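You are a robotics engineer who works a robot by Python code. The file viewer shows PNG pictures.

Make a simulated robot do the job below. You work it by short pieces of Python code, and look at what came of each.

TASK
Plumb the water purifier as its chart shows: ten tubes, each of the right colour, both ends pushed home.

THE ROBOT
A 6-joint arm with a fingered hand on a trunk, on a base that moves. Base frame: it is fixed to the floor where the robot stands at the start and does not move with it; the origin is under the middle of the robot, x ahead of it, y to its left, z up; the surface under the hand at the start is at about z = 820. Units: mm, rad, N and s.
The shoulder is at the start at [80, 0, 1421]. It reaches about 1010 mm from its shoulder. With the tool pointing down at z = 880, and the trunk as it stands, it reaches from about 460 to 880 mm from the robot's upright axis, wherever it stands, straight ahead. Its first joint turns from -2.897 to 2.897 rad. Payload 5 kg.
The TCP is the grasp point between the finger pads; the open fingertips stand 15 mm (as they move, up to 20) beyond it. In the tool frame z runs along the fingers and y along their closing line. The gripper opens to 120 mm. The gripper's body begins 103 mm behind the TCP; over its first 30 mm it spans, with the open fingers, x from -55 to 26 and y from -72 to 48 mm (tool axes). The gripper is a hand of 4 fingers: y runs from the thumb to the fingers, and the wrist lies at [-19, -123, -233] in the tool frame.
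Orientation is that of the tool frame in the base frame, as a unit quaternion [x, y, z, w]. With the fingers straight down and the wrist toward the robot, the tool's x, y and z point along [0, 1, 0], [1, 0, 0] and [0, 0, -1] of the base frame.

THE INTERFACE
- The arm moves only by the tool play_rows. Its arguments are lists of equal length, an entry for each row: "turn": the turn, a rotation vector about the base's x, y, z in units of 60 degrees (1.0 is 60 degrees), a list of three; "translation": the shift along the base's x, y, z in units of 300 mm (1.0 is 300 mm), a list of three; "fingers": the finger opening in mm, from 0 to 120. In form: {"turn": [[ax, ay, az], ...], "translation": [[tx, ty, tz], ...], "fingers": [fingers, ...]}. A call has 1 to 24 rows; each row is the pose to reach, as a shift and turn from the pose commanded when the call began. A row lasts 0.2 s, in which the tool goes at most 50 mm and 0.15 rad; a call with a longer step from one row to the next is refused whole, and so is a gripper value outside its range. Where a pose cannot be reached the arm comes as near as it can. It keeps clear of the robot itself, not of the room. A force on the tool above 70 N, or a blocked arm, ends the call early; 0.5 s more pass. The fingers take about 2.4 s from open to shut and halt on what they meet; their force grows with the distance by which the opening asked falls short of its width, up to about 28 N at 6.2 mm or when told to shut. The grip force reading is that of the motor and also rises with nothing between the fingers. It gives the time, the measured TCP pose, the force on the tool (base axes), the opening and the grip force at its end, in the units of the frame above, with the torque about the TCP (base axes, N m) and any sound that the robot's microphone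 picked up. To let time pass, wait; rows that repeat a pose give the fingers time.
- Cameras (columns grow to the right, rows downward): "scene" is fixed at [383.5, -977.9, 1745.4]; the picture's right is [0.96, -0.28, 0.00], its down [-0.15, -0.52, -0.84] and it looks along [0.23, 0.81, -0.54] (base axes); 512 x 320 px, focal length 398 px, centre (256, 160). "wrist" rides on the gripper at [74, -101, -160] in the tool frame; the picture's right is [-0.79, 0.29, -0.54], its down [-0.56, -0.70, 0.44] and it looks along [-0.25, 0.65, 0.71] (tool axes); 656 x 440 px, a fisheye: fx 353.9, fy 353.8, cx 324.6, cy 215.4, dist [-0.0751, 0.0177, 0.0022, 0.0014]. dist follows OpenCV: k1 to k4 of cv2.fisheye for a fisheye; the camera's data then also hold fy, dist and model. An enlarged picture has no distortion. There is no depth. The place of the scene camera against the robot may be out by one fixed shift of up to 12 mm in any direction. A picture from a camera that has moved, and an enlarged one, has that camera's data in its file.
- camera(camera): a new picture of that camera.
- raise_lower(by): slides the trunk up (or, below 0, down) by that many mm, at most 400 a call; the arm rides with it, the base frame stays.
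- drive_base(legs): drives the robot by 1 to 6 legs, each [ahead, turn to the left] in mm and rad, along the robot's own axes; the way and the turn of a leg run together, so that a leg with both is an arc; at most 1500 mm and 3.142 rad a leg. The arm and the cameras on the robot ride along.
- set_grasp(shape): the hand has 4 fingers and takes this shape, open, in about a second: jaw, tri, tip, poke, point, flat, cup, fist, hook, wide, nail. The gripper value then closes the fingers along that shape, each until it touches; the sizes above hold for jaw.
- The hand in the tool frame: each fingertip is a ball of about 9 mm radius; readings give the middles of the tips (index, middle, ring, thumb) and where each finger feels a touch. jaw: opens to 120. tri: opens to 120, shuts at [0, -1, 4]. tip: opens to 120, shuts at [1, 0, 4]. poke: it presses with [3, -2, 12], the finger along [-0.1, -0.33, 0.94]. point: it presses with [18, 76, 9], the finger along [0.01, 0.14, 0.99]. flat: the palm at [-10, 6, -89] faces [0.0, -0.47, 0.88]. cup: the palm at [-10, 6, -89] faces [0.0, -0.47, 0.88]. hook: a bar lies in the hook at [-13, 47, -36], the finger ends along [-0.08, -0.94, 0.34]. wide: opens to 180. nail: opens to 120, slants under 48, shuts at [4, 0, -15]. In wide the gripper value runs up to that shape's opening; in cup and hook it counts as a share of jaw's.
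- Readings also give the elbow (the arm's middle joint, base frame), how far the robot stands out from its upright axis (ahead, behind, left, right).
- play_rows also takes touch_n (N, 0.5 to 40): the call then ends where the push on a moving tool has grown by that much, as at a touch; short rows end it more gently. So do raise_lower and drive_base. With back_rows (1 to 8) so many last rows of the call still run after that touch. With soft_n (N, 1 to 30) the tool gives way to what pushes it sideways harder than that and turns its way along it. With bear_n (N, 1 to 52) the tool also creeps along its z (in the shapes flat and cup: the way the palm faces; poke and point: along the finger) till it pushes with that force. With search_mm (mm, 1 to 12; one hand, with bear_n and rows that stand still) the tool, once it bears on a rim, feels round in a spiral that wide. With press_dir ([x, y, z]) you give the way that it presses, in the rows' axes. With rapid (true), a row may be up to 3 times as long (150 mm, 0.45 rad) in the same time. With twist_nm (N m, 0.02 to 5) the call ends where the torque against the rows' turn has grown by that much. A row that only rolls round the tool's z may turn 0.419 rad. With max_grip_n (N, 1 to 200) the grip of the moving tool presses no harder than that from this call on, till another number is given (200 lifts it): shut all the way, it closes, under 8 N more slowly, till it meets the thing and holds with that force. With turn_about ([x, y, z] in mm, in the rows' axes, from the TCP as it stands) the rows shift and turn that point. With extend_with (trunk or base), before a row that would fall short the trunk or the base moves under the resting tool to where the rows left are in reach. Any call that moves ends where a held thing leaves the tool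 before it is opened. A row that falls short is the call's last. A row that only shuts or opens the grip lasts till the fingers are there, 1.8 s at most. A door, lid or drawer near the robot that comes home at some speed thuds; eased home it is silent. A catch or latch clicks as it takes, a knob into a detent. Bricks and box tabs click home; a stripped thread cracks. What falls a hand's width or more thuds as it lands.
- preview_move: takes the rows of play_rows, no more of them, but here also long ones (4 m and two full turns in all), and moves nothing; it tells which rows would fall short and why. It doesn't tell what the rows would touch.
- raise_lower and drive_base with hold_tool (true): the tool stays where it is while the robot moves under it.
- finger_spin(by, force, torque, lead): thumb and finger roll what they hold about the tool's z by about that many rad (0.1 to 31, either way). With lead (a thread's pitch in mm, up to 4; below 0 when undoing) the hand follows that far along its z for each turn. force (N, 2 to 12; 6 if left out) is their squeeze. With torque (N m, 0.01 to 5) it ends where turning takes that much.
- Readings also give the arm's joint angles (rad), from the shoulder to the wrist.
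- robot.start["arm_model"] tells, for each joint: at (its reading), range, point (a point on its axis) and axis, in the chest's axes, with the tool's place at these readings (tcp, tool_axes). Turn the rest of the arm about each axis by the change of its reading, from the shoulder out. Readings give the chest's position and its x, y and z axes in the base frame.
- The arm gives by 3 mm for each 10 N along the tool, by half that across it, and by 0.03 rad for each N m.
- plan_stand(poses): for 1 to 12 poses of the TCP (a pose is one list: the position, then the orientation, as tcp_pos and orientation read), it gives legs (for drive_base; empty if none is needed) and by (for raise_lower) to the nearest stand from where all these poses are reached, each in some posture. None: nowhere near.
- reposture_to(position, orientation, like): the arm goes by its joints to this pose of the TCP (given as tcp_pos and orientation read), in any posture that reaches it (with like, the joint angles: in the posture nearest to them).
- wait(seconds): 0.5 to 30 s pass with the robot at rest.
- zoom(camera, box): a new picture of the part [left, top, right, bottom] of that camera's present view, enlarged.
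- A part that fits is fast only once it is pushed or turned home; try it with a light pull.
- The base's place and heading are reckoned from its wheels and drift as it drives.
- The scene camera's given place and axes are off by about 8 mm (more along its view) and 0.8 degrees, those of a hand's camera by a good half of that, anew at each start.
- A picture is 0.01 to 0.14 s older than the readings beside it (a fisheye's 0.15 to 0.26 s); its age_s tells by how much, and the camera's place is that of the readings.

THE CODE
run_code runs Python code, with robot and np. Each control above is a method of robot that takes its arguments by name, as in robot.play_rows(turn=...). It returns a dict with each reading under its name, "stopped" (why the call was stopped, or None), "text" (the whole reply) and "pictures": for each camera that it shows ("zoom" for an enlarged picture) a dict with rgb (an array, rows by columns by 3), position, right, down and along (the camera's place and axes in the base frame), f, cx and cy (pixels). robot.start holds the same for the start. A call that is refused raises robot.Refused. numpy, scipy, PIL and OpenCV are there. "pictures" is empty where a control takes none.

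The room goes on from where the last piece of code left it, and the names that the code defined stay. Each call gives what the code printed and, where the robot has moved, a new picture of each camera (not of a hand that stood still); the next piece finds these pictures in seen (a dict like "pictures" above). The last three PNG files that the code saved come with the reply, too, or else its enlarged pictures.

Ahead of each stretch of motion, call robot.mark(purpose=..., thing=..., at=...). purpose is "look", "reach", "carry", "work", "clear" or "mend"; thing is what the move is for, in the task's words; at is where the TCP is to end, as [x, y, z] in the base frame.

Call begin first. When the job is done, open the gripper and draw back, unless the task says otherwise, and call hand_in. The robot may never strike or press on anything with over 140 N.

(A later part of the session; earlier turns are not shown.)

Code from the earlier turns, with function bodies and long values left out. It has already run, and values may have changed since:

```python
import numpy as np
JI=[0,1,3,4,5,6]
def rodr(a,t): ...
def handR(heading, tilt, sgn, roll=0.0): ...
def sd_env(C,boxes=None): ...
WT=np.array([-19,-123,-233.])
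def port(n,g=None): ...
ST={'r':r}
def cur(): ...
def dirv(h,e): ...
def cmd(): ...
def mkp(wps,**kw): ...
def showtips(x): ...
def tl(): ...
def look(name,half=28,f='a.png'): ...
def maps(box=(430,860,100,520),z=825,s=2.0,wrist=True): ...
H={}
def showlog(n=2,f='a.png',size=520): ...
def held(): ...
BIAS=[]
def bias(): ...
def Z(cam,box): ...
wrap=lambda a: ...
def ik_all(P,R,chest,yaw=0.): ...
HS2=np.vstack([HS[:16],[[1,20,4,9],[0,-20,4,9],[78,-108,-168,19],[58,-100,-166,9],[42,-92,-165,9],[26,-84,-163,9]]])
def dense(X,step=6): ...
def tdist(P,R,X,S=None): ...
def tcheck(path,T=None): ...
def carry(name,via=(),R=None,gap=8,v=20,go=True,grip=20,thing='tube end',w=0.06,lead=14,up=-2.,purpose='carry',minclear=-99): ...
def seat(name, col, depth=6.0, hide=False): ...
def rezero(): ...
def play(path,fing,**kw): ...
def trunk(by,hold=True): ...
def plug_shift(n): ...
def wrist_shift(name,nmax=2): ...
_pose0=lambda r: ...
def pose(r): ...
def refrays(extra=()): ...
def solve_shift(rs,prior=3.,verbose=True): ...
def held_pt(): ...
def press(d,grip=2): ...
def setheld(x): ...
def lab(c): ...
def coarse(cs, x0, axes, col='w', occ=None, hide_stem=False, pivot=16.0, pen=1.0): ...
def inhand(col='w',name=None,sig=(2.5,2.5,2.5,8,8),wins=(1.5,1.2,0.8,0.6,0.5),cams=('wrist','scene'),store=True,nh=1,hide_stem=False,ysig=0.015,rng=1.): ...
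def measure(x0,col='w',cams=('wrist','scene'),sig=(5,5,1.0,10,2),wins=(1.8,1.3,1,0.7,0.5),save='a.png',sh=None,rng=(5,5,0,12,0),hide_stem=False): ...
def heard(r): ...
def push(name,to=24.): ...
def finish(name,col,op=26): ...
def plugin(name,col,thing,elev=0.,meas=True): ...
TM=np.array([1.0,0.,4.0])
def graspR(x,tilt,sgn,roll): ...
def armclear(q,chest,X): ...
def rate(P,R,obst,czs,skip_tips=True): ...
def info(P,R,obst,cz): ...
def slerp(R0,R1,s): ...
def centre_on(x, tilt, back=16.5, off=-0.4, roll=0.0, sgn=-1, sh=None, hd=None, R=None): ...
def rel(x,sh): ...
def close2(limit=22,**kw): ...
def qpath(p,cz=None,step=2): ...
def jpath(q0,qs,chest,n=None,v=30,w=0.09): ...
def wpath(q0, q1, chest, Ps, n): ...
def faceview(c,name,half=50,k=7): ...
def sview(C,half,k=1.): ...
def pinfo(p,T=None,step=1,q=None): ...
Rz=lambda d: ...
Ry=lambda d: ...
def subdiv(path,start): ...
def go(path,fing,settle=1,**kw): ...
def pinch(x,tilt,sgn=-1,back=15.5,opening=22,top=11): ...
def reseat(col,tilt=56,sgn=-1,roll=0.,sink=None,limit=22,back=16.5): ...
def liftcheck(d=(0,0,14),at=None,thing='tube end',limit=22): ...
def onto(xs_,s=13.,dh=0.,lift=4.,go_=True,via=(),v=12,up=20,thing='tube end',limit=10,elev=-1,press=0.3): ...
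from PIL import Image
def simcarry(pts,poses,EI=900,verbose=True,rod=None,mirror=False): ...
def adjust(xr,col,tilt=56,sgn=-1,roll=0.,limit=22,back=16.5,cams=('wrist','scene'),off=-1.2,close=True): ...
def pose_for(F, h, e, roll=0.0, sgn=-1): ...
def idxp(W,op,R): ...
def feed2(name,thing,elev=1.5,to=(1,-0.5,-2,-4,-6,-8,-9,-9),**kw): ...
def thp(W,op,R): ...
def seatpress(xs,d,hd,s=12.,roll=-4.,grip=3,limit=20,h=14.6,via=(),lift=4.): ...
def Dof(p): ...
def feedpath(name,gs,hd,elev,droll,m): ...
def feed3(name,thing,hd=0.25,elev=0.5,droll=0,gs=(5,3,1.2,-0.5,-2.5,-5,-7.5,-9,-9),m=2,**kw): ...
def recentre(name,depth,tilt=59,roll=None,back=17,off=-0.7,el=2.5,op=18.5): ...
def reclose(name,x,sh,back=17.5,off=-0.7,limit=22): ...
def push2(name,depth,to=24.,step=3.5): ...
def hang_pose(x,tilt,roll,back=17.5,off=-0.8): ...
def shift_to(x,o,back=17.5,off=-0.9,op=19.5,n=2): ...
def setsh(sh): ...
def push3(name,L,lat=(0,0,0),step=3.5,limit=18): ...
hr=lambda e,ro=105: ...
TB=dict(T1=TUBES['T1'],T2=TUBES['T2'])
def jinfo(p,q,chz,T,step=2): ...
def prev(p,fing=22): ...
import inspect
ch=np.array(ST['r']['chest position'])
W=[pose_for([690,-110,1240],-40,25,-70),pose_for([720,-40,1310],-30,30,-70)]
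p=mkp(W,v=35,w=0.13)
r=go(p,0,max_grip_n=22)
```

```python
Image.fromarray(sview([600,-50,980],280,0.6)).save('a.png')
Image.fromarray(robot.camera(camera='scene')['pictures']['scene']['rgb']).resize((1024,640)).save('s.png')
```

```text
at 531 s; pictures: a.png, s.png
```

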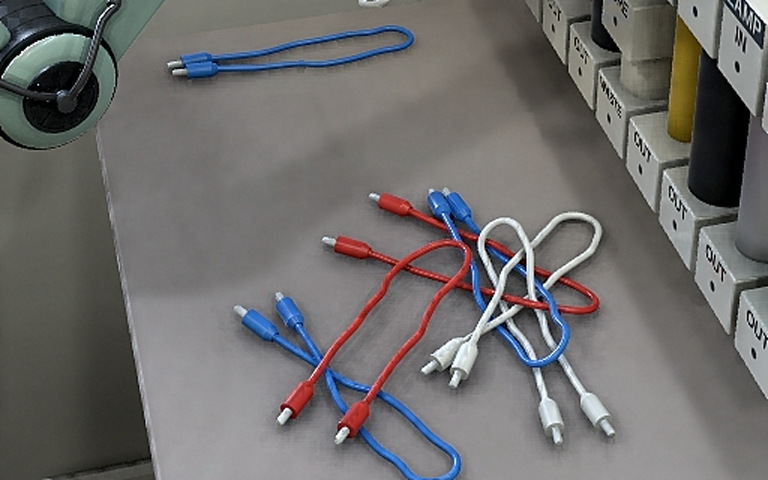

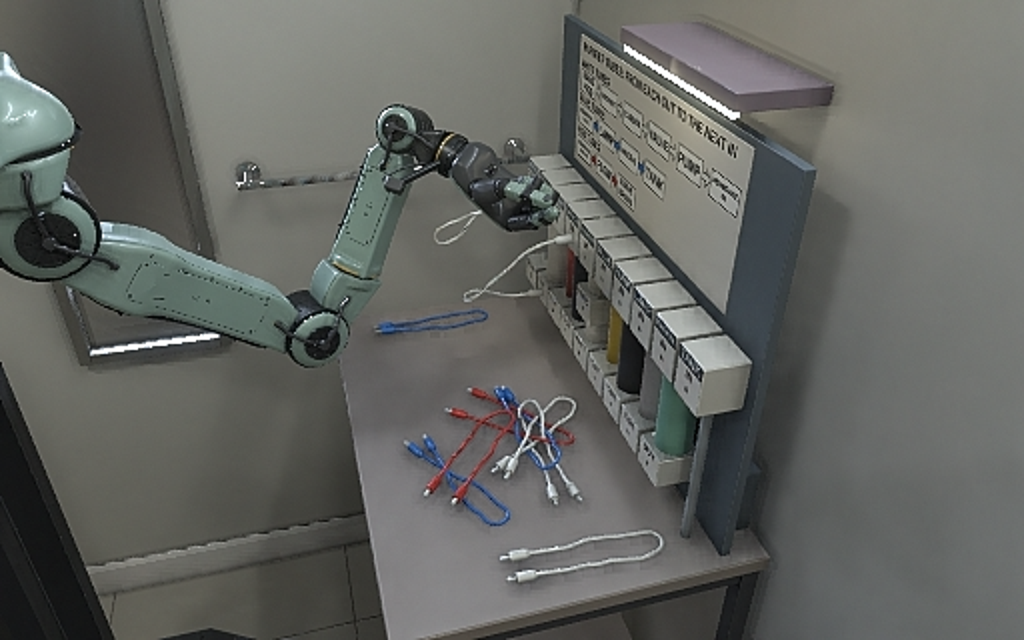

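```python
maps((400,860,-330,530),825,1.3,wrist=False)
import types
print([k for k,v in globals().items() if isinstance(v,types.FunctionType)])
src=''
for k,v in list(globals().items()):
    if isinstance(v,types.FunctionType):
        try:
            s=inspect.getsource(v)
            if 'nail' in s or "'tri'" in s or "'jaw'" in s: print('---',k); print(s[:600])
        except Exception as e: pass
import linecache
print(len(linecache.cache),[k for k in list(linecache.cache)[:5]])
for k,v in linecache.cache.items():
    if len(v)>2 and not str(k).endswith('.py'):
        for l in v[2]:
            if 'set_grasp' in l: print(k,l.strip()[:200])
```

```text
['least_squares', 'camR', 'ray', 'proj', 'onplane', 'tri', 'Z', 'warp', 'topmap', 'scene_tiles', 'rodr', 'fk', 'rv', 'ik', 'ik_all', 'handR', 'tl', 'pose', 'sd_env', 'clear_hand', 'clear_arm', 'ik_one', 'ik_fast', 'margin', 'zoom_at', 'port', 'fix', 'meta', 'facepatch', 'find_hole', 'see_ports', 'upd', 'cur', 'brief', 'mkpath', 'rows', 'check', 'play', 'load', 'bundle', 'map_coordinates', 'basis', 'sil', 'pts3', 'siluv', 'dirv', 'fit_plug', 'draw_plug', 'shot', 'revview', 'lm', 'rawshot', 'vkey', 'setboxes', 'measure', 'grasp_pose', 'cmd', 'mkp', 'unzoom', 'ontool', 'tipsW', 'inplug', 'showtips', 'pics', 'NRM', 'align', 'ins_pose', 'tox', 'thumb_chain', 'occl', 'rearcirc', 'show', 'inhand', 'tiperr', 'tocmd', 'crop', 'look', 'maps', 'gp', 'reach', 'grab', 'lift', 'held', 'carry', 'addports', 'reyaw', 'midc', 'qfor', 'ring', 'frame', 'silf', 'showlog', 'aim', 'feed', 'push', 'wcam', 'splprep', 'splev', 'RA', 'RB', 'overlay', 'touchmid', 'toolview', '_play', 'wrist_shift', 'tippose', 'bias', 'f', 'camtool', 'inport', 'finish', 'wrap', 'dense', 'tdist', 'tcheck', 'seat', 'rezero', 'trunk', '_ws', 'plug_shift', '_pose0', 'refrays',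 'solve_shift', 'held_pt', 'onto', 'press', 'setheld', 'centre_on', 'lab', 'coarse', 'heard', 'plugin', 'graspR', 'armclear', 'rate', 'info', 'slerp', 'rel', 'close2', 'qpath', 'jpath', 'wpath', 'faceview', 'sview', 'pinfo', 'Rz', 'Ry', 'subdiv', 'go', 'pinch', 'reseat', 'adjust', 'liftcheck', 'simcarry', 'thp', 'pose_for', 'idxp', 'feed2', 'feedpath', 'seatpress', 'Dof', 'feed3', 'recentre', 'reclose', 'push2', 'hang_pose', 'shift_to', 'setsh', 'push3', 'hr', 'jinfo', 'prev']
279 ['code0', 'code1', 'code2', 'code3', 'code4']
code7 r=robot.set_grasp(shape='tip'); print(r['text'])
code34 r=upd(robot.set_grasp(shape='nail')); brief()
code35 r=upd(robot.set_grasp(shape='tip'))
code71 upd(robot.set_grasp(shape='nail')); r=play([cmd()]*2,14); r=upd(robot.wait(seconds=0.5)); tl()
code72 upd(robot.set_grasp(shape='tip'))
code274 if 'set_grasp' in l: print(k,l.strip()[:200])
at 531 s; pictures: map.png
```

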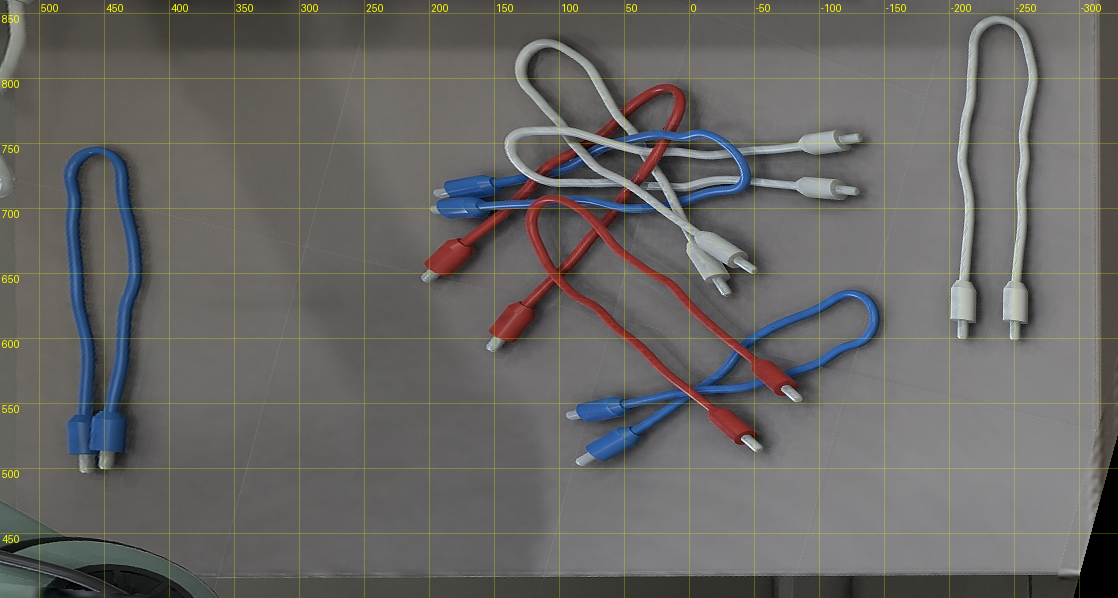

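```python
ST['r']=ST['r']
xa=measure([521,-44,827.5,-138,-3],'r',cams=('scene',),sig=(6,6,1.5,10,6),rng=(6,6,0,12,6),save='a.png')
xb=measure([558,-82,833,-140,0],'r',cams=('scene',),sig=(6,6,3,10,6),rng=(8,8,0,12,8),save='b.png')
Image.fromarray(sview([560,-50,830],75,0.6)).save('c.png')
```

```text
plug [ 523.36  -45.91  827.61 -133.37   -4.06] [(0.97, 99)] sd [0.21 1.38 1.37 0.31 0.5 ]
plug [ 560.3   -82.19  833.13 -130.5     2.1 ] [(0.97, 91)] sd [0.42 2.2  2.25 0.24 0.4 ]
at 531 s; pictures: a.png, b.png, c.png
```

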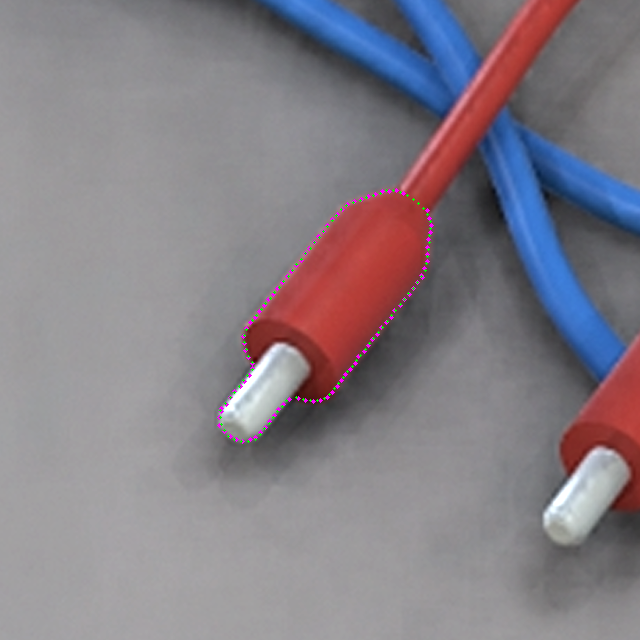

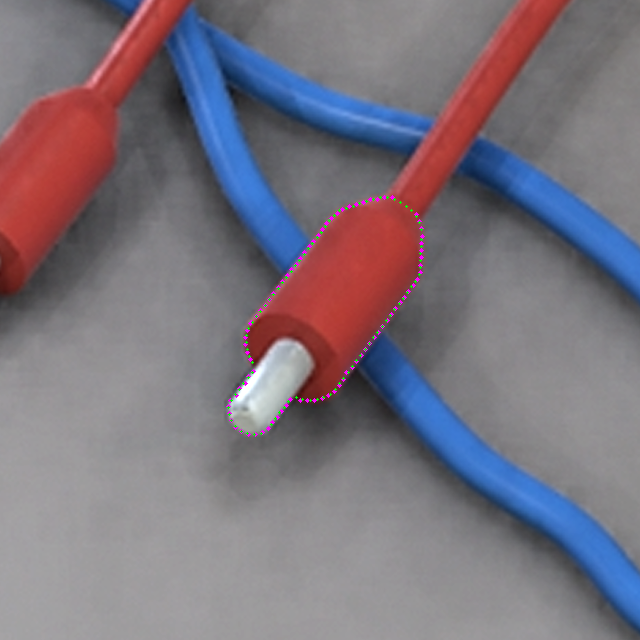

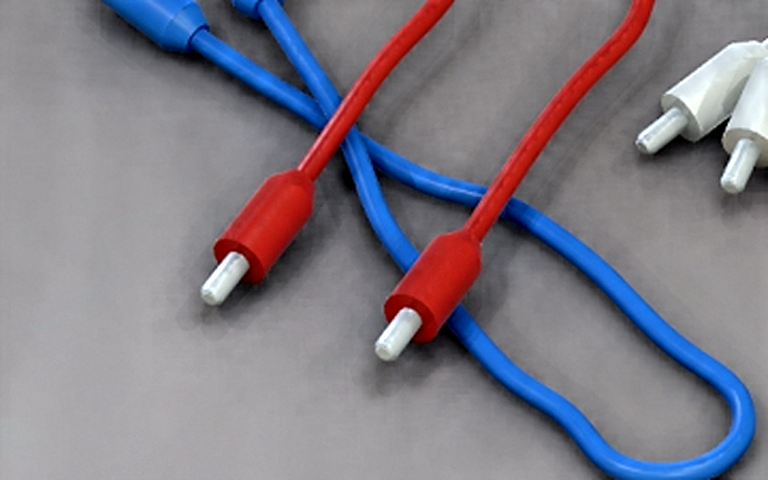

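```python
xb=measure([560.3,-82.7,833.6,-130.5,2],'r',cams=('scene',),sig=(6,6,0.2,10,6),rng=(2,2,0,4,2),save=None)
for tilt in (45,50,56):
    P,R,up=hang_pose(xb,tilt,-10,17,-0.6)
    print(tilt,P.round(),[q[JI] for q in ik_all(P,R,ch)],Dof([(P,R)]))
P,R,up=hang_pose(xb,54,-10,17,-0.6)
Pc,Rc=cmd()
p=mkp([(np.array([640,-70,1080.]),handR(-85,54,-1,-35)),(P+[5,5,90],handR(-125,54,-1,-12)),(P+[0,0,24],R,0.6)],v=45,w=0.135); pinfo(p,TB)
print(robot.start['arm_model'])
```

```text
plug [ 560.15  -82.66  833.6  -130.56    2.04] [(0.97, 91)] sd [0.07 0.21 0.2  0.24 0.38]
45 [573. -68. 836.] [array([-0.21,  0.41,  1.4 , -0.91, -1.89,  0.29]), array([-0.21,  0.41,  1.4 ,  2.23,  1.89, -2.85])] 622.1222521387019
50 [573. -68. 836.] [array([-0.23,  0.44,  1.32, -0.97, -1.89,  0.28]), array([-0.23,  0.44,  1.32,  2.17,  1.89, -2.86])] 638.2986886738306
56 [573. -68. 836.] [array([-0.25,  0.47,  1.22, -1.03, -1.89,  0.27]), array([-0.25,  0.47,  1.22,  2.11,  1.89, -2.88])] 657.5116622874327
0  [ 709.  -34. 1295.] [-0.35  0.77  1.89 -1.03 -1.65 -2.1 ] arm 202 env 139 
1  [ 702.  -37. 1275.] [-0.35  0.76  1.86 -1.05 -1.69 -1.99] arm 200 env 131 
2  [ 694.  -41. 1249.] [-0.34  0.75  1.83 -1.06 -1.74 -1.85] arm 198 env 125 
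3  [ 686.  -46. 1223.] [-0.33  0.75  1.8  -1.06 -1.79 -1.72] arm 197 env 120 
4  [ 677.  -50. 1197.] [-0.32  0.74  1.78 -1.05 -1.84 -1.58] arm 195 env 116 
5  [ 669.  -55. 1171.] [-0.3   0.73  1.76 -1.02 -1.89 -1.45] arm 192 env 114 
6  [ 661.  -59. 1145.] [-0.27  0.72  1.74 -0.98 -1.94 -1.33] arm 190 env 112 
7  [ 652.  -63. 1119.] [-0.24  0.71  1.74 -0.93 -1.98 -1.2 ] arm 186 env 114 
8 NO [ 644.  -67. 1093.] [-0.22  0.69  1.73 -0.88 -2.01 -1.07] arm 182 env 117 
9 NO [ 635.  -69. 1067.] [-0.21  0.65  1.73 -0.87 -2.01 -0.93] arm 175 env 123 
10  [ 625.  -68. 1041.] [-0.22  0.61  1.71 -0.91 -1.99 -0.78] arm 168 env 129 
11  [ 614.  -67. 1016.] [-0.23  0.57  1.68 -0.95 -1.97 -0.62] arm 163 env 135 
12  [604. -66. 991.] [-0.23  0.53  1.65 -0.99 -1.96 -0.46] arm 161 env 145 
13  [594. -65. 965.] [-0.24  0.5   1.61 -1.02 -1.96 -0.29] arm 159 env 127 
14  [585. -64. 940.] [-0.24  0.48  1.56 -1.04 -1.97 -0.13] arm 154 env 103 
15  [578. -64. 914.] [-0.25  0.47  1.5  -1.04 -1.97  0.  ] arm 148 env 78 
16  [576. -66. 888.] [-0.24  0.46  1.42 -1.04 -1.95  0.1 ] arm 139 env 52 
17  [574. -67. 868.] [-0.24  0.46  1.35 -1.03 -1.94  0.18] arm 132 env 32 
18  [573. -68. 860.] [-0.24  0.46  1.32 -1.03 -1.93  0.21] arm 130 env 24 
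{'at': [0.42289, 0.07121, 0.0, 2.21238, 0.25063, -1.67813, -0.31765], 'range': [[-2.86234, 2.86234], [-1.15192, 2.16421], [0.0, 0.0], [0.03491, 2.56563], [-2.86234, 2.86234], [-2.00713, 2.00713], [-3.00197, 3.00197]], 'point': [[79.9, 0.1, 105.1], [79.9, 0.1, 0.1], [87.9, -3.5, -121.8], [141.6, -27.7, -403.2], [239.7, -71.9, -361.4], [399.1, -143.6, -210.2], [441.2, -143.6, -266.1]], 'axis': [[0.0001, 0.0, -1.0], [-0.4104, -0.9119, 0.0], [0.0, 0.0, 0.0], [-0.4104, -0.9119, 0.0], [0.6898, -0.3104, 0.6541], [-0.2496, -0.95, -0.1876], [0.6018, -0.0004, -0.7987]], 'slides': [False, False, False, False, False, False, False], 'tcp': [522.0, -124.3, -443.2], 'tool_axes': [[0.0002, 1.0, -0.0003], [1.0, -0.0002, -0.0001], [-0.0001, -0.0003, -1.0]]}
at 531 s; pictures: 1505_zoom.png
```

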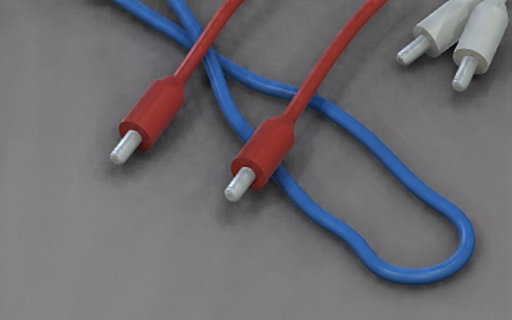

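```python
P,R,up=hang_pose(xb,55,-10,17,-0.6)
p=mkp([(np.array([630,-110,1060.]),handR(-85,52,-1,-28)),(P+[5,-8,85],handR(-124,53,-1,-12)),(P+[0,0,24],R,0.6)],v=45,w=0.135); pinfo(p,TB,2)
# simulate carry
Hs=dict(H); H['Ft']=R.T@(xb[:3]-P); H['at']=R.T@dirv(xb[3],xb[4])
def clr(P,R,T=TB): return [round(tdist(P,R,dense(X))[0]) for X in T.values()]
for x_ in (540,580,620,660,700,740,780,815,845):
    best=[]
    for y_ in (400,430,456,480):
      for z_ in (870,890,910):
        for roll in (0,8,16,24,32):
          for hd in (-10,0,15):
            Pp,Rp=pose_for([x_,y_,z_],hd,0,roll); c=clr(Pp,Rp); best.append((min(c),y_,z_,roll,hd,c))
    best.sort(reverse=True); print(x_,best[0],[b for b in best if b[1]==456 and b[2]==910 and b[4]==0][:2])
```

```text
0  [ 708.  -35. 1295.] [-0.34  0.76  1.89 -1.02 -1.65 -2.1 ] arm 201 env 139 
2  [ 693.  -50. 1248.] [-0.33  0.73  1.87 -1.04 -1.72 -1.86] arm 193 env 126 
4  [ 675.  -67. 1195.] [-0.29  0.7   1.85 -1.01 -1.8  -1.59] arm 185 env 120 
6  [ 658.  -84. 1142.] [-0.23  0.66  1.84 -0.94 -1.87 -1.34] arm 177 env 121 
8  [ 640. -101. 1090.] [-0.16  0.62  1.85 -0.83 -1.93 -1.1 ] arm 168 env 129 
10  [ 622. -105. 1038.] [-0.14  0.55  1.83 -0.82 -1.93 -0.82] arm 160 env 140 
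12  [603. -92. 988.] [-0.18  0.49  1.74 -0.93 -1.91 -0.5 ] arm 158 env 149 
14  [585. -80. 938.] [-0.21  0.45  1.61 -1.01 -1.93 -0.16] arm 152 env 101 
16  [576. -72. 887.] [-0.23  0.45  1.43 -1.04 -1.94  0.09] arm 138 env 51 
18  [573. -68. 860.] [-0.24  0.47  1.3  -1.04 -1.93  0.2 ] arm 129 env 24 
540 (164, 480, 870, 0, -10, [164, 227]) [(136, 456, 910, 0, 0, [136, 192]), (134, 456, 910, 8, 0, [134, 193])]
580 (136, 480, 870, 0, -10, [136, 200]) [(102, 456, 910, 0, 0, [102, 162]), (99, 456, 910, 8, 0, [99, 163])]
620 (114, 480, 870, 0, -10, [114, 176]) [(72, 456, 910, 0, 0, [72, 136]), (69, 456, 910, 8, 0, [69, 136])]
660 (86, 480, 870, 16, -10, [86, 149]) [(51, 456, 910, 0, 0, [51, 113]), (47, 456, 910, 8, 0, [47, 114])]
700 (62, 480, 870, 24, -10, [62, 114]) [(19, 456, 910, 16, 0, [19, 77]), (16, 456, 910, 8, 0, [16, 88])]
740 (45, 480, 870, 32, -10, [45, 84]) [(-7, 456, 910, 24, 0, [-7, 36]), (-9, 456, 910, 32, 0, [-9, 30])]
780 (38, 480, 870, 32, -10, [38, 56]) [(-10, 456, 910, 32, 0, [-10, 0]), (-10, 456, 910, 24, 0, [-10, 7])]
815 (28, 480, 870, 32, -10, [36, 28]) [(-4, 456, 910, 16, 0, [-3, -4]), (-12, 456, 910, 8, 0, [-12, 18])]
845 (6, 456, 910, 8, 0, [6, 9]) [(6, 456, 910, 8, 0, [6, 9]), (-9, 456, 910, 0, 0, [-9, 28])]
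at 531 s; pictures: none, as the robot has not moved
```

```python
P,R,up=hang_pose(xb,55,-10,17,-0.6)
p=mkp([(np.array([630,-110,1060.]),handR(-85,52,-1,-28)),(P+[5,-8,85],handR(-124,53,-1,-12)),(P+[0,0,22],R,0.6)],v=45,w=0.135)
robot.mark(purpose='mend',thing='dropped red tube end (FLOW OUT to DRAIN)',at=P.round().tolist())
BIAS.clear(); r=go(p,22); tl(); print(r['stopped'],bias())
xw=measure(xb,'r',cams=('wrist',),sig=(5,5,0.3,6,3),rng=(4,4,0,4,2),save='b.png'); o=rel(xw,H['sh'])
xc=measure(xb,'r',sig=(5,5,1,6,3),rng=(2,2,0,4,2))
```

```text
idx [1.3, 19.4, 4.7] thb [-0.9, -21.6, 4.1] touch None None gap 18.9 grip 0.1
None [-1.22  0.7  -1.35]
plug [ 556.92  -90.01  833.87 -131.15    3.08] [(0.86, 88)] sd [0.25 0.99 0.28 0.31 0.24]
  tips: 23.3 behind, -7.6 to +y, 19.7 above; tilt 54 yaw -1
plug [ 559.91  -83.79  834.75 -130.48    2.44] [(0.44, 87), (0.99, 79)] sd [0.06 0.09 0.06 0.2  0.23]
at 536 s; pictures: scene, wrist, b.png, a.png
```

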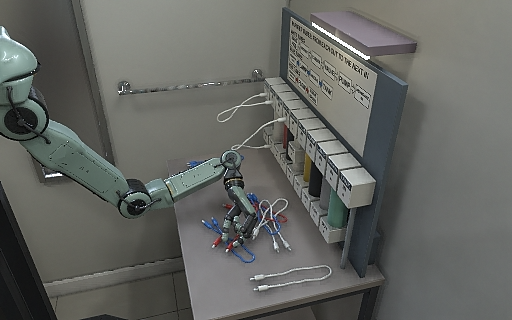

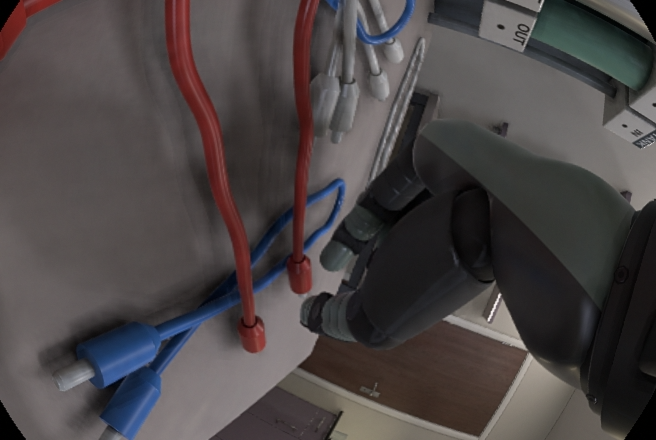

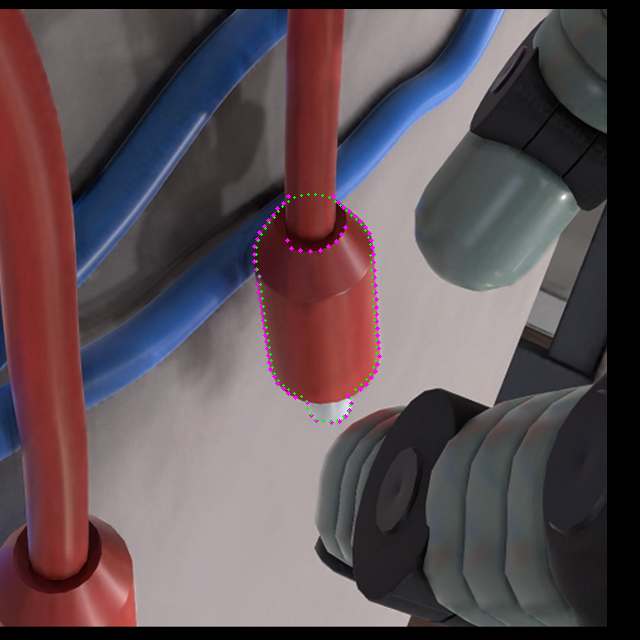

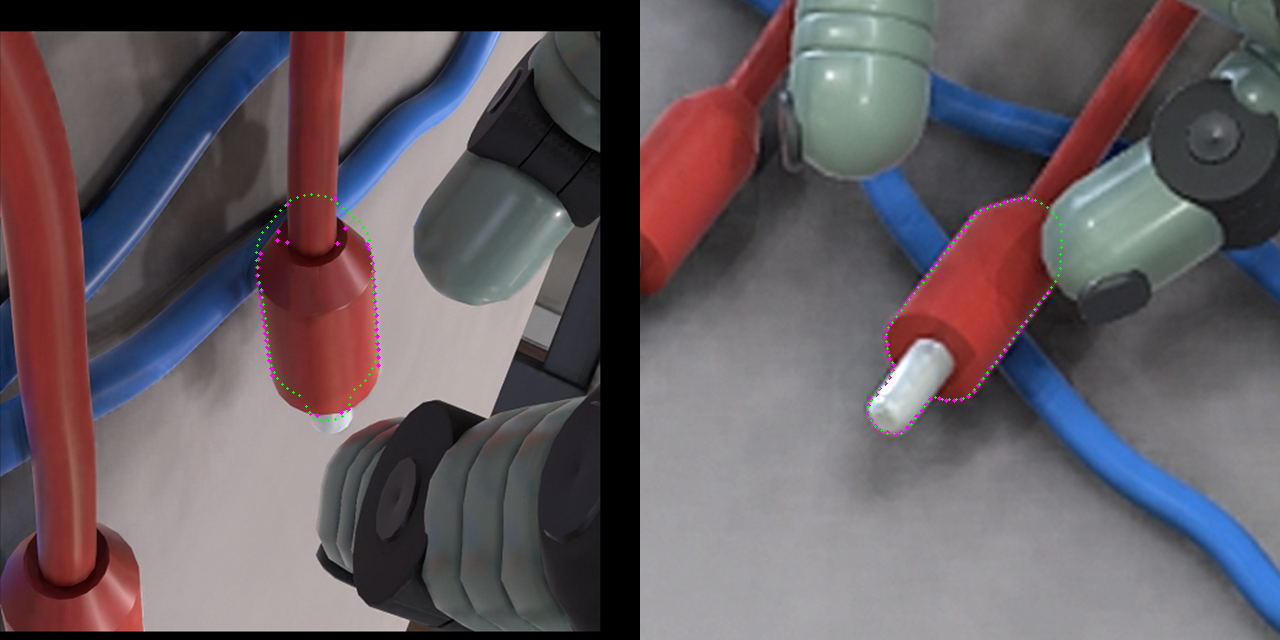

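```python
xb=np.array([558.2,-84,834.8,-130.8,2.6])
P,R,up=hang_pose(xb,55,-10,16.5,-0.9); P=P-bias()
r=play([(P+up*h,R) for h in (15,10,6,3,1,0,0)],22,touch_n=2.5); print(r['stopped'],r['wrist_force']); showtips(xb); tl()
xw=measure(xb,'r',cams=('wrist',),sig=(1.5,1.5,1,6,3),rng=(2,2,1,4,2),save='b.png'); o=rel(xw,H['sh'])
Image.fromarray(sview(xb[:3]+[10,10,0],40,0.6)).save('a.png')
```

```text
stopped in row 6: the force on the tool changed by as much as was asked; the commanded pose now lies on the row's line, as far along as the tool got [-0.5, -0.4, 1.3]
  tips (fwd,left,up) [-16.79  20.6   -3.67 -16.06 -19.45   5.37] touch [None, None]
   idx [1.3, 19.4, 4.7] thb [-0.9, -21.6, 4.1] touch None None gap 19.7 grip 0.0
plug [ 557.83  -82.67  834.81 -130.38    2.45] [(0.83, 54)] sd [0.75 2.55 0.55 1.05 0.7 ]
  tips: 16.4 behind, 2.8 to +y, 0.6 above; tilt 55 yaw 0
at 538 s; pictures: scene, wrist, b.png, a.png
```

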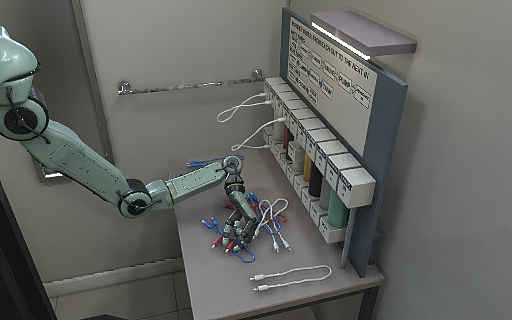

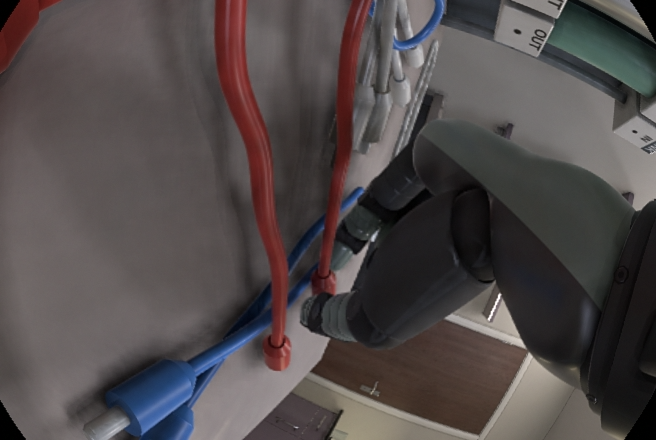

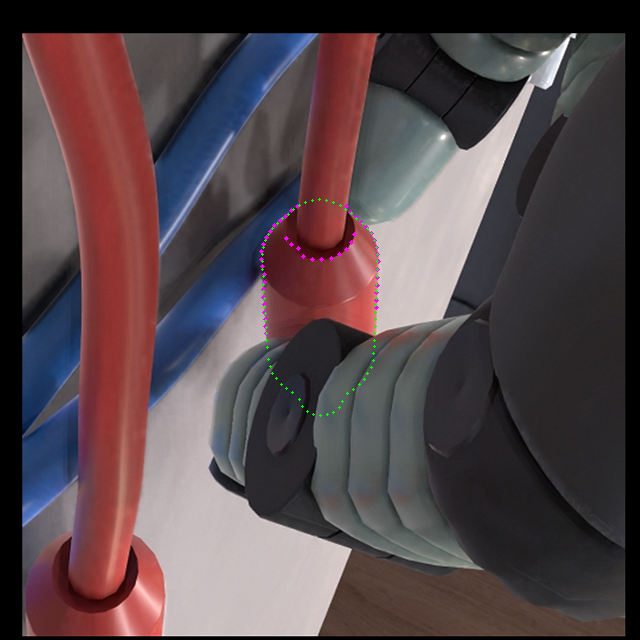

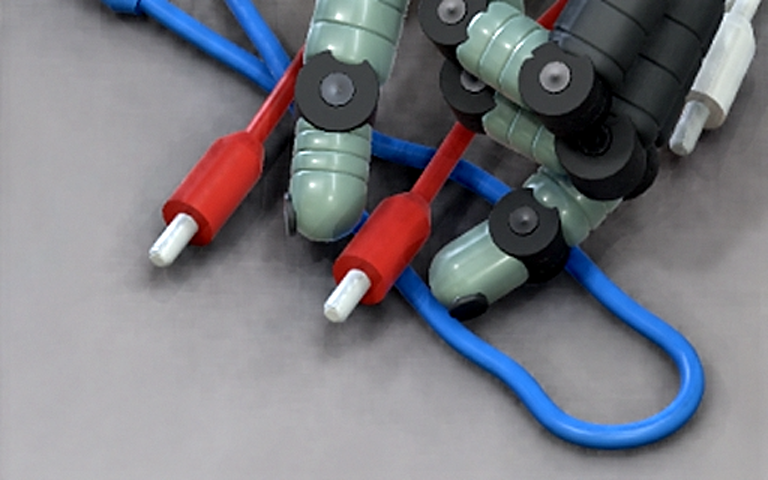

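```python
P0,R0=cur(); Pc,Rc=cmd(); a=dirv(xb[3],xb[4]); M=Pc+Rc@TM
Rn=rodr(a,np.radians(3))@Rc; Pn=M-up*1.6-Rn@TM
r=play([(Pn,Rn)]*3,20); showtips(xb); tl(); print(r['wrist_force'])
xw=measure(xb,'r',cams=('wrist',),sig=(1.5,1.5,1,6,3),rng=(2,2,1,4,2),save='b.png'); o=rel(xw,H['sh'])
```

```text
tips (fwd,left,up) [-16.07  19.05  -4.37 -14.87 -21.33   3.18] touch [None, None]
   idx [2.0, 19.4, 4.5] thb [-0.9, -21.6, 4.1] touch None None gap 19.6 grip 0.0
[0.7, 0.7, 0.7]
plug [ 556.23  -81.6   834.67 -130.3     2.65] [(0.83, 52)] sd [0.73 2.67 0.5  1.05 0.65]
  tips: 15.4 behind, 3.2 to +y, -0.4 above; tilt 55 yaw 1
at 539 s; pictures: scene, wrist, b.png
```

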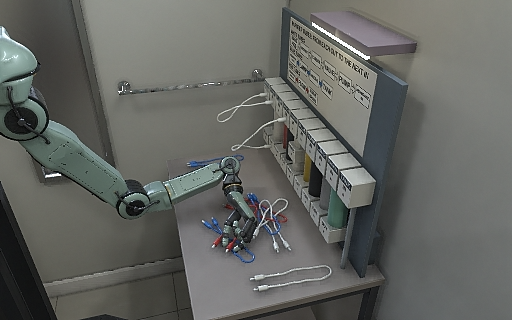

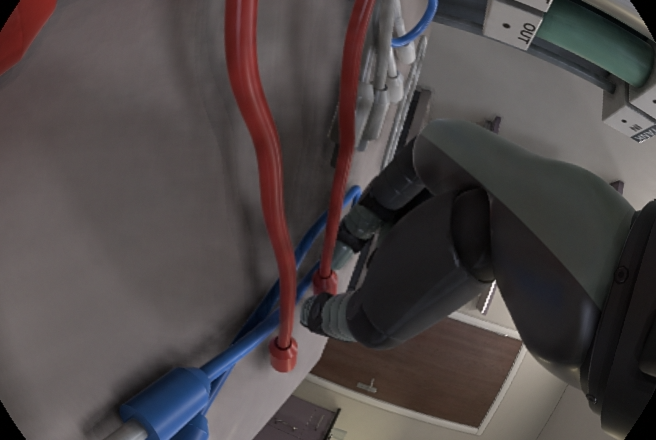

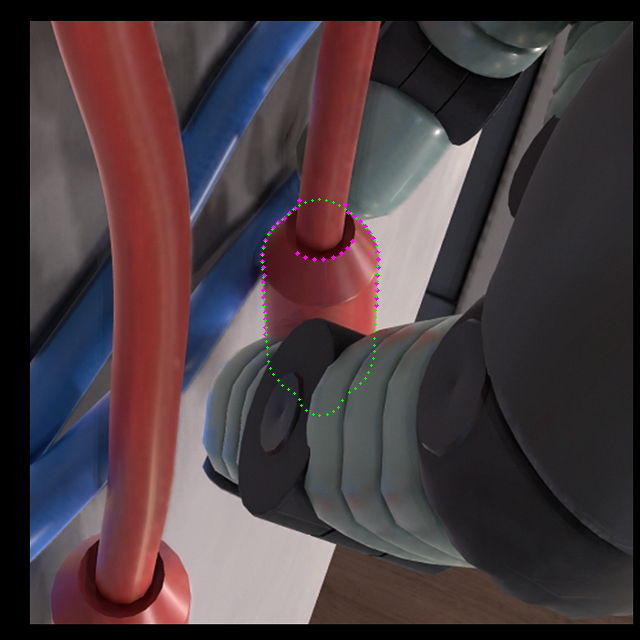

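```python
r=play([cmd()]*2,0,max_grip_n=11); tl(); print(held()); showtips(xb)
setheld(xb); x,q=inhand('r',None,nh=0); showlog(1,'a.png')
F0=x[:3]
W=[pose_for(F0+[0,0,25],-128,2,-8),pose_for([590,-85,930],-100,5,-15),pose_for([620,-30,970],-55,5,-20),pose_for([600,120,960],-20,3,-10),pose_for([590,330,920],-5,0,5),pose_for([660,462,890],-8,0,15),pose_for([760,470,888],-8,0,18),pose_for(port('b0')-[30,-0.,0],0,0,12)]
pb0=mkp(W,v=46,w=0.14); pinfo(pb0,TB); print(Dof(pb0))
```

```text
idx [1.1, 13.3, 5.7] thb [-1.2, -14.7, 4.4] touch [2.8, 8.1, 5.0] [0.5, -6.9, 3.7] gap 6.2 grip 11.2
True
  tips (fwd,left,up) [-14.48  13.06  -3.27 -14.37 -14.42   2.71] touch [array([-16.05,   7.79,  -3.64]), array([-15.88,  -6.79,   0.78])]
held [ 562.35  -79.74  828.6  -130.59    1.98] [(0.1, 61), (0.92, 66)] sh [ 0.    0.05 -0.15] pinch 9.7 behind, 4.7 above, tilt 56 yaw 0.6 
0  [572. -70. 848.] [-0.26  0.44  1.29 -1.07 -1.89  0.24] arm 119 env 13 
1  [575. -70. 871.] [-0.27  0.42  1.4  -1.09 -1.87  0.11] arm 126 env 36 
2  [581. -71. 893.] [-0.28  0.39  1.51 -1.09 -1.83 -0.05] arm 133 env 57 
3  [588. -72. 914.] [-0.28  0.36  1.61 -1.07 -1.78 -0.21] arm 140 env 78 
4  [594. -70. 932.] [-0.29  0.34  1.71 -1.03 -1.73 -0.36] arm 147 env 95 
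5  [598. -64. 943.] [-0.3   0.3   1.8  -0.99 -1.68 -0.48] arm 153 env 106 
6  [602. -54. 950.] [-0.31  0.27  1.87 -0.93 -1.63 -0.59] arm 160 env 113 
7  [605. -45. 957.] [-0.31  0.23  1.95 -0.86 -1.58 -0.7 ] arm 167 env 119 
8  [609. -35. 964.] [-0.31  0.2   2.02 -0.77 -1.54 -0.82] arm 174 env 126 
9  [612. -25. 971.] [-0.3   0.18  2.09 -0.67 -1.5  -0.94] arm 181 env 133 
10  [613.  -9. 975.] [-0.3   0.15  2.15 -0.57 -1.47 -1.04] arm 189 env 137 
11  [609.  18. 974.] [-0.31  0.11  2.2  -0.46 -1.43 -1.1 ] arm 197 env 137 
12  [603.  49. 972.] [-0.32  0.06  2.25 -0.35 -1.38 -1.16] arm 206 env 135 
13  [598.  79. 970.] [-0.33  0.02  2.28 -0.24 -1.32 -1.22] arm 213 env 134 
14  [592. 110. 968.] [-0.34 -0.    2.29 -0.12 -1.27 -1.29] arm 215 env 132 
15  [588. 148. 963.] [-0.37 -0.02  2.28 -0.04 -1.22 -1.3 ] arm 214 env 128 
16  [586. 191. 955.] [-0.43 -0.01  2.24 -0.02 -1.15 -1.27] arm 209 env 121 
17  [584. 235. 946.] [-0.49 -0.    2.18  0.01 -1.08 -1.23] arm 201 env 113 
18  [581. 280. 937.] [-0.55  0.01  2.12  0.03 -1.01 -1.2 ] arm 191 env 106 
19  [584. 323. 929.] [-0.6   0.04  2.03  0.05 -0.92 -1.17] arm 179 env 96 
20  [597. 364. 920.] [-0.65  0.1   1.92  0.03 -0.82 -1.1 ] arm 163 env 86 
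21  [618. 403. 911.] [-0.69  0.17  1.77 -0.03 -0.71 -1.01] arm 147 env 76 
22  [640. 439. 902.] [-0.72  0.25  1.62 -0.08 -0.6  -0.92] arm 132 env 67 
23  [673. 460. 897.] [-0.7   0.34  1.46 -0.07 -0.5  -0.9 ] arm 122 env 59 
24  [717. 466. 896.] [-0.66  0.43  1.3   0.04 -0.42 -1.  ] arm 121 env 55 T1 16
25  [760. 463. 902.] [-0.59  0.53  1.16  0.29 -0.41 -1.27] arm 134 env 62 T1 -9
26  [792. 457. 913.] [-0.53  0.62  1.06  0.5  -0.47 -1.53] arm 153 env 42 T1 -11 T2 12
27  [805. 454. 918.] [-0.51  0.66  1.02  0.57 -0.5  -1.62] arm 161 env 30 T1 -5 T2 5
690.6379931487763
at 540 s; pictures: scene, wrist, a.png
```

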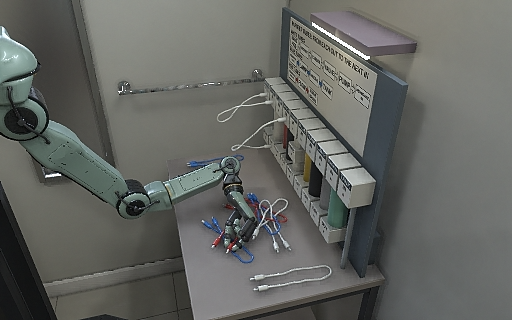

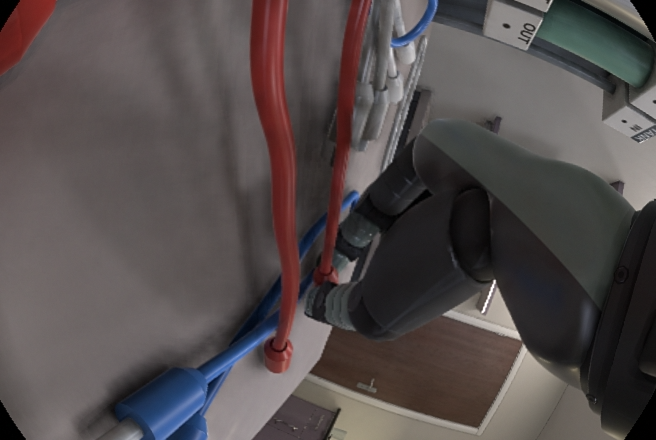

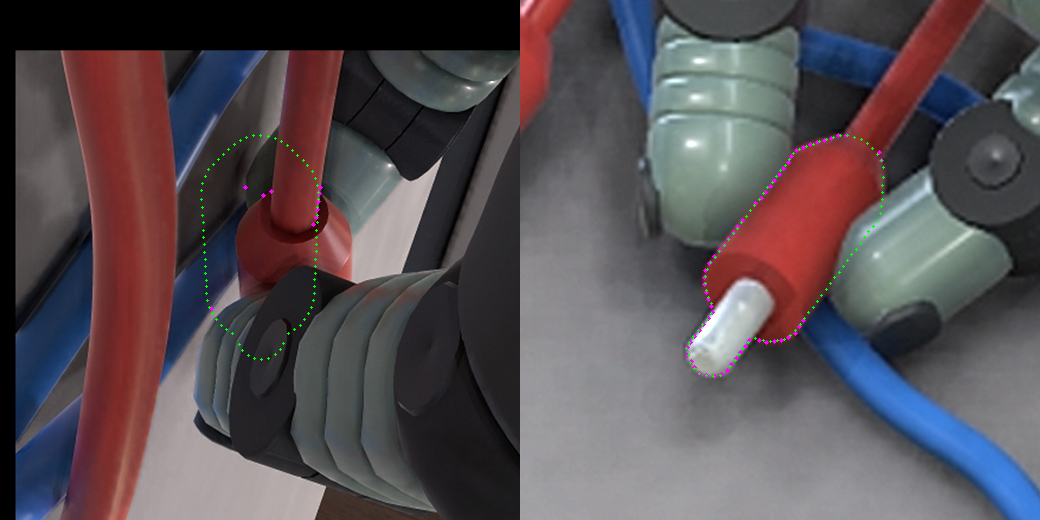

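```python
setheld(xb); x,q=inhand('r',None,nh=0,cams=('wrist',)); showlog(1,'a.png')
```

```text
held [ 557.45  -85.8   834.22 -130.48    3.61] [(0.87, 46)] sh [ 0.    0.05 -0.15] pinch 17.7 behind, -0.1 above, tilt 54 yaw 0.5
at 540 s; pictures: a.png
```

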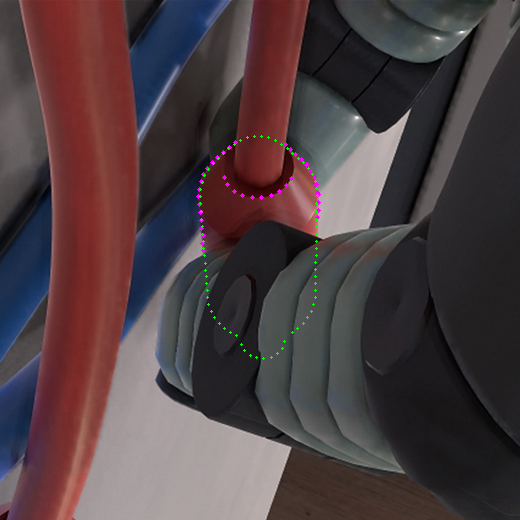

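```python
F0=x[:3]
W=[pose_for(F0+[0,0,25],-128,3,-8),pose_for([590,-85,935],-100,6,-18),pose_for([620,-30,975],-55,8,-25),pose_for([600,120,960],-20,5,-15),pose_for([590,330,920],-5,2,5),pose_for([660,462,890],-8,1,15),pose_for([765,468,888],-8,1,17),pose_for(port('b0')-[28,0,0],0,1,12)]
pb0=mkp(W,v=47,w=0.143); print(len(pb0))
robot.mark(purpose='carry',thing='red tube end to DRAIN',at=pb0[-1][0].round().tolist())
r=go(pb0,0,max_grip_n=11); tl(); print(held(),r['wrist_force'],heard(r),r['stopped'])
if held(): x,q=inhand('r','b0',nh=2); showlog(1,'a.png')
maps((400,860,-100,530),825,1.3,wrist=False)
```

```text
28
   idx [3.0, 13.9, 5.8] thb [0.3, -14.3, 3.6] touch [2.6, 8.0, 5.8] [0.2, -7.0, 3.4] gap 6.1 grip 10.9
True [-0.1, -0.4, 0.1] [] None
held [819.66 454.01 912.41  -3.24  12.19] [(0.84, 43), (1.0, 67)] sh [ 0.   -0.67  0.21] pinch 18.9 behind, 1.1 above, tilt 43 yaw -0.4 ('tip-port', array([-12.68,  -2.95,   5.19]))
at 548 s; pictures: scene, wrist, a.png, map.png
```

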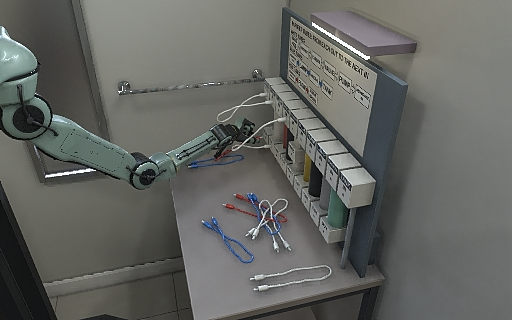

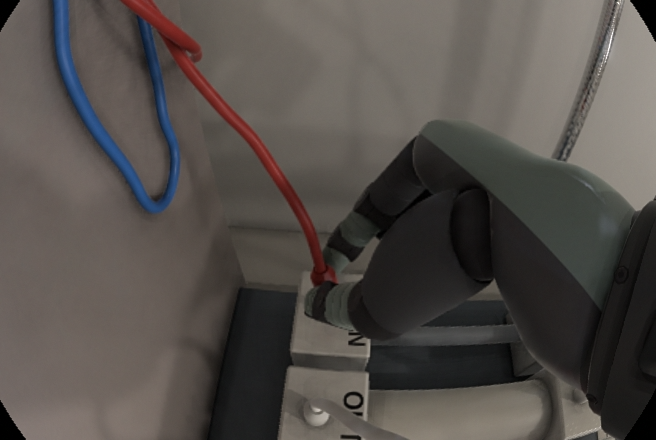

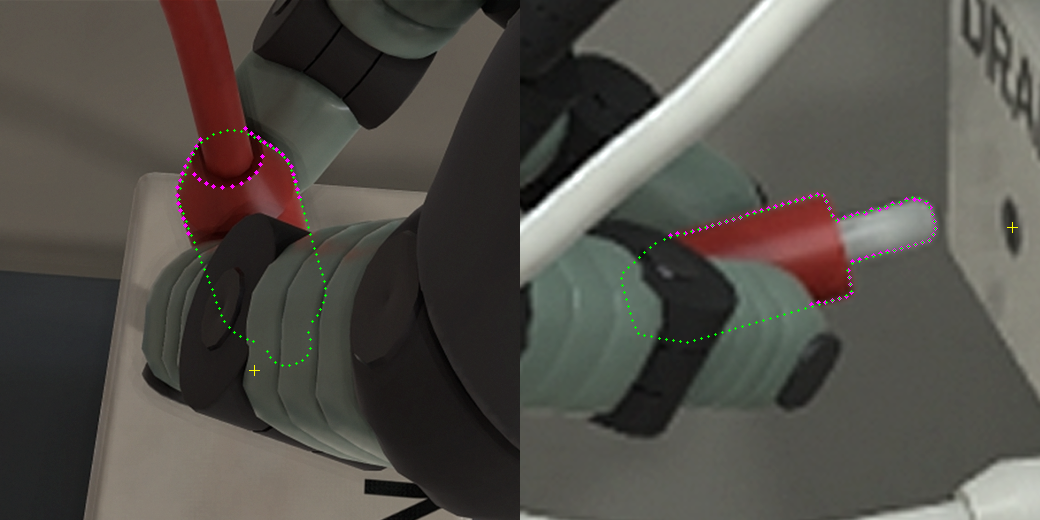

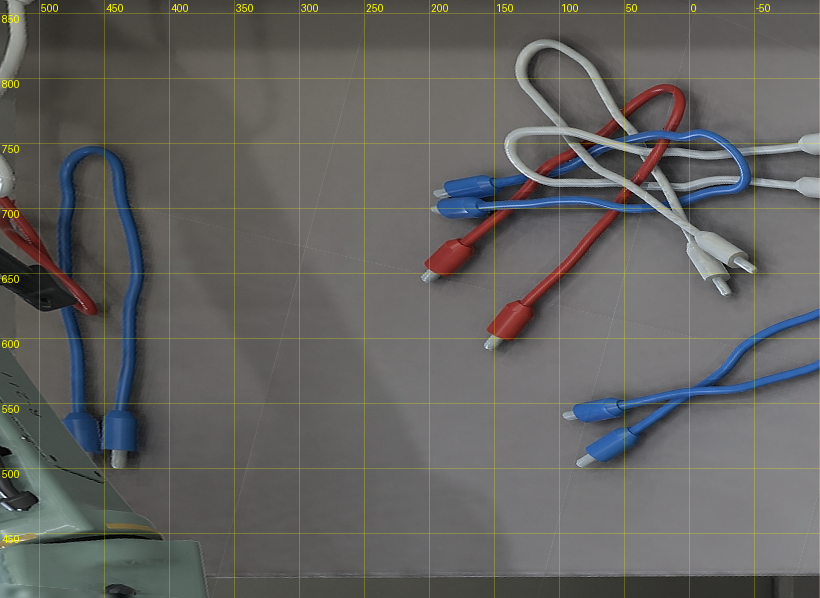

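```python
for dr in (0,-4,4):
    p=feedpath('b0',(8,5,3,1.2,-0.5,-2.5,-5,-7.5,-9,-9),0.25,2.5,dr,3); print(dr,Dof(p)); pinfo(p,TB,3)
```

```text
0 717.0922046308899
0  [803. 455. 913.] [-0.5   0.69  0.99  0.61 -0.57 -1.62] arm 165 env 32 T1 -3 T2 6
3  [810. 456. 914.] [-0.47  0.77  0.88  0.67 -0.68 -1.63] arm 133 env 25 T1 5 T2 8
6  [816. 456. 914.] [-0.47  0.79  0.84  0.69 -0.66 -1.65] arm 127 env 18 T1 10 T2 5
9  [820. 456. 914.] [-0.46  0.81  0.81  0.7  -0.65 -1.67] arm 123 env 14 T1 13 T2 3
-4 717.4026234161555
0  [803. 455. 913.] [-0.5   0.69  0.99  0.6  -0.58 -1.62] arm 165 env 32 T1 -3 T2 7
3  [810. 456. 914.] [-0.48  0.78  0.88  0.62 -0.69 -1.6 ] arm 132 env 25 T1 3 T2 13
6  [816. 456. 914.] [-0.48  0.8   0.84  0.61 -0.68 -1.61] arm 126 env 18 T1 6 T2 15
9  [820. 456. 914.] [-0.48  0.82  0.81  0.59 -0.68 -1.6 ] arm 122 env 15 T1 8 T2 18
4 717.7816094186674
0  [803. 455. 913.] [-0.5   0.68  0.98  0.62 -0.57 -1.63] arm 165 env 32 T1 -2 T2 4
3  [810. 456. 913.] [-0.46  0.76  0.88  0.71 -0.66 -1.65] arm 133 env 25 T1 8 T2 2
6  [816. 456. 913.] [-0.46  0.78  0.84  0.77 -0.64 -1.7 ] arm 128 env 18 T1 14 T2 -5
9  [820. 456. 913.] [-0.45  0.79  0.81  0.83 -0.63 -1.75] arm 125 env 14 T1 18 T2 -11
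at 548 s; pictures: none, as the robot has not moved
```

```python
r=feed3('b0','red tube end into DRAIN',hd=0.25,elev=2.0,droll=-2,gs=(8,5,3,1.2,-0.5,-2.5,-5,-7.5,-9,-9),m=3,max_grip_n=11)
look('b0')
```

```text
droll -2 D 717.6561140035997
 fed: lag [-3.22  0.78  1.37] F [-1.7, -1.5, -1.2] None [] 550.0
   idx [3.0, 13.9, 5.8] thb [1.0, -14.0, 4.2] touch [1.7, 7.8, 5.1] [0.9, -6.9, 4.2] gap 6.1 grip 11.1
at 550 s; pictures: scene, wrist, a.png
```

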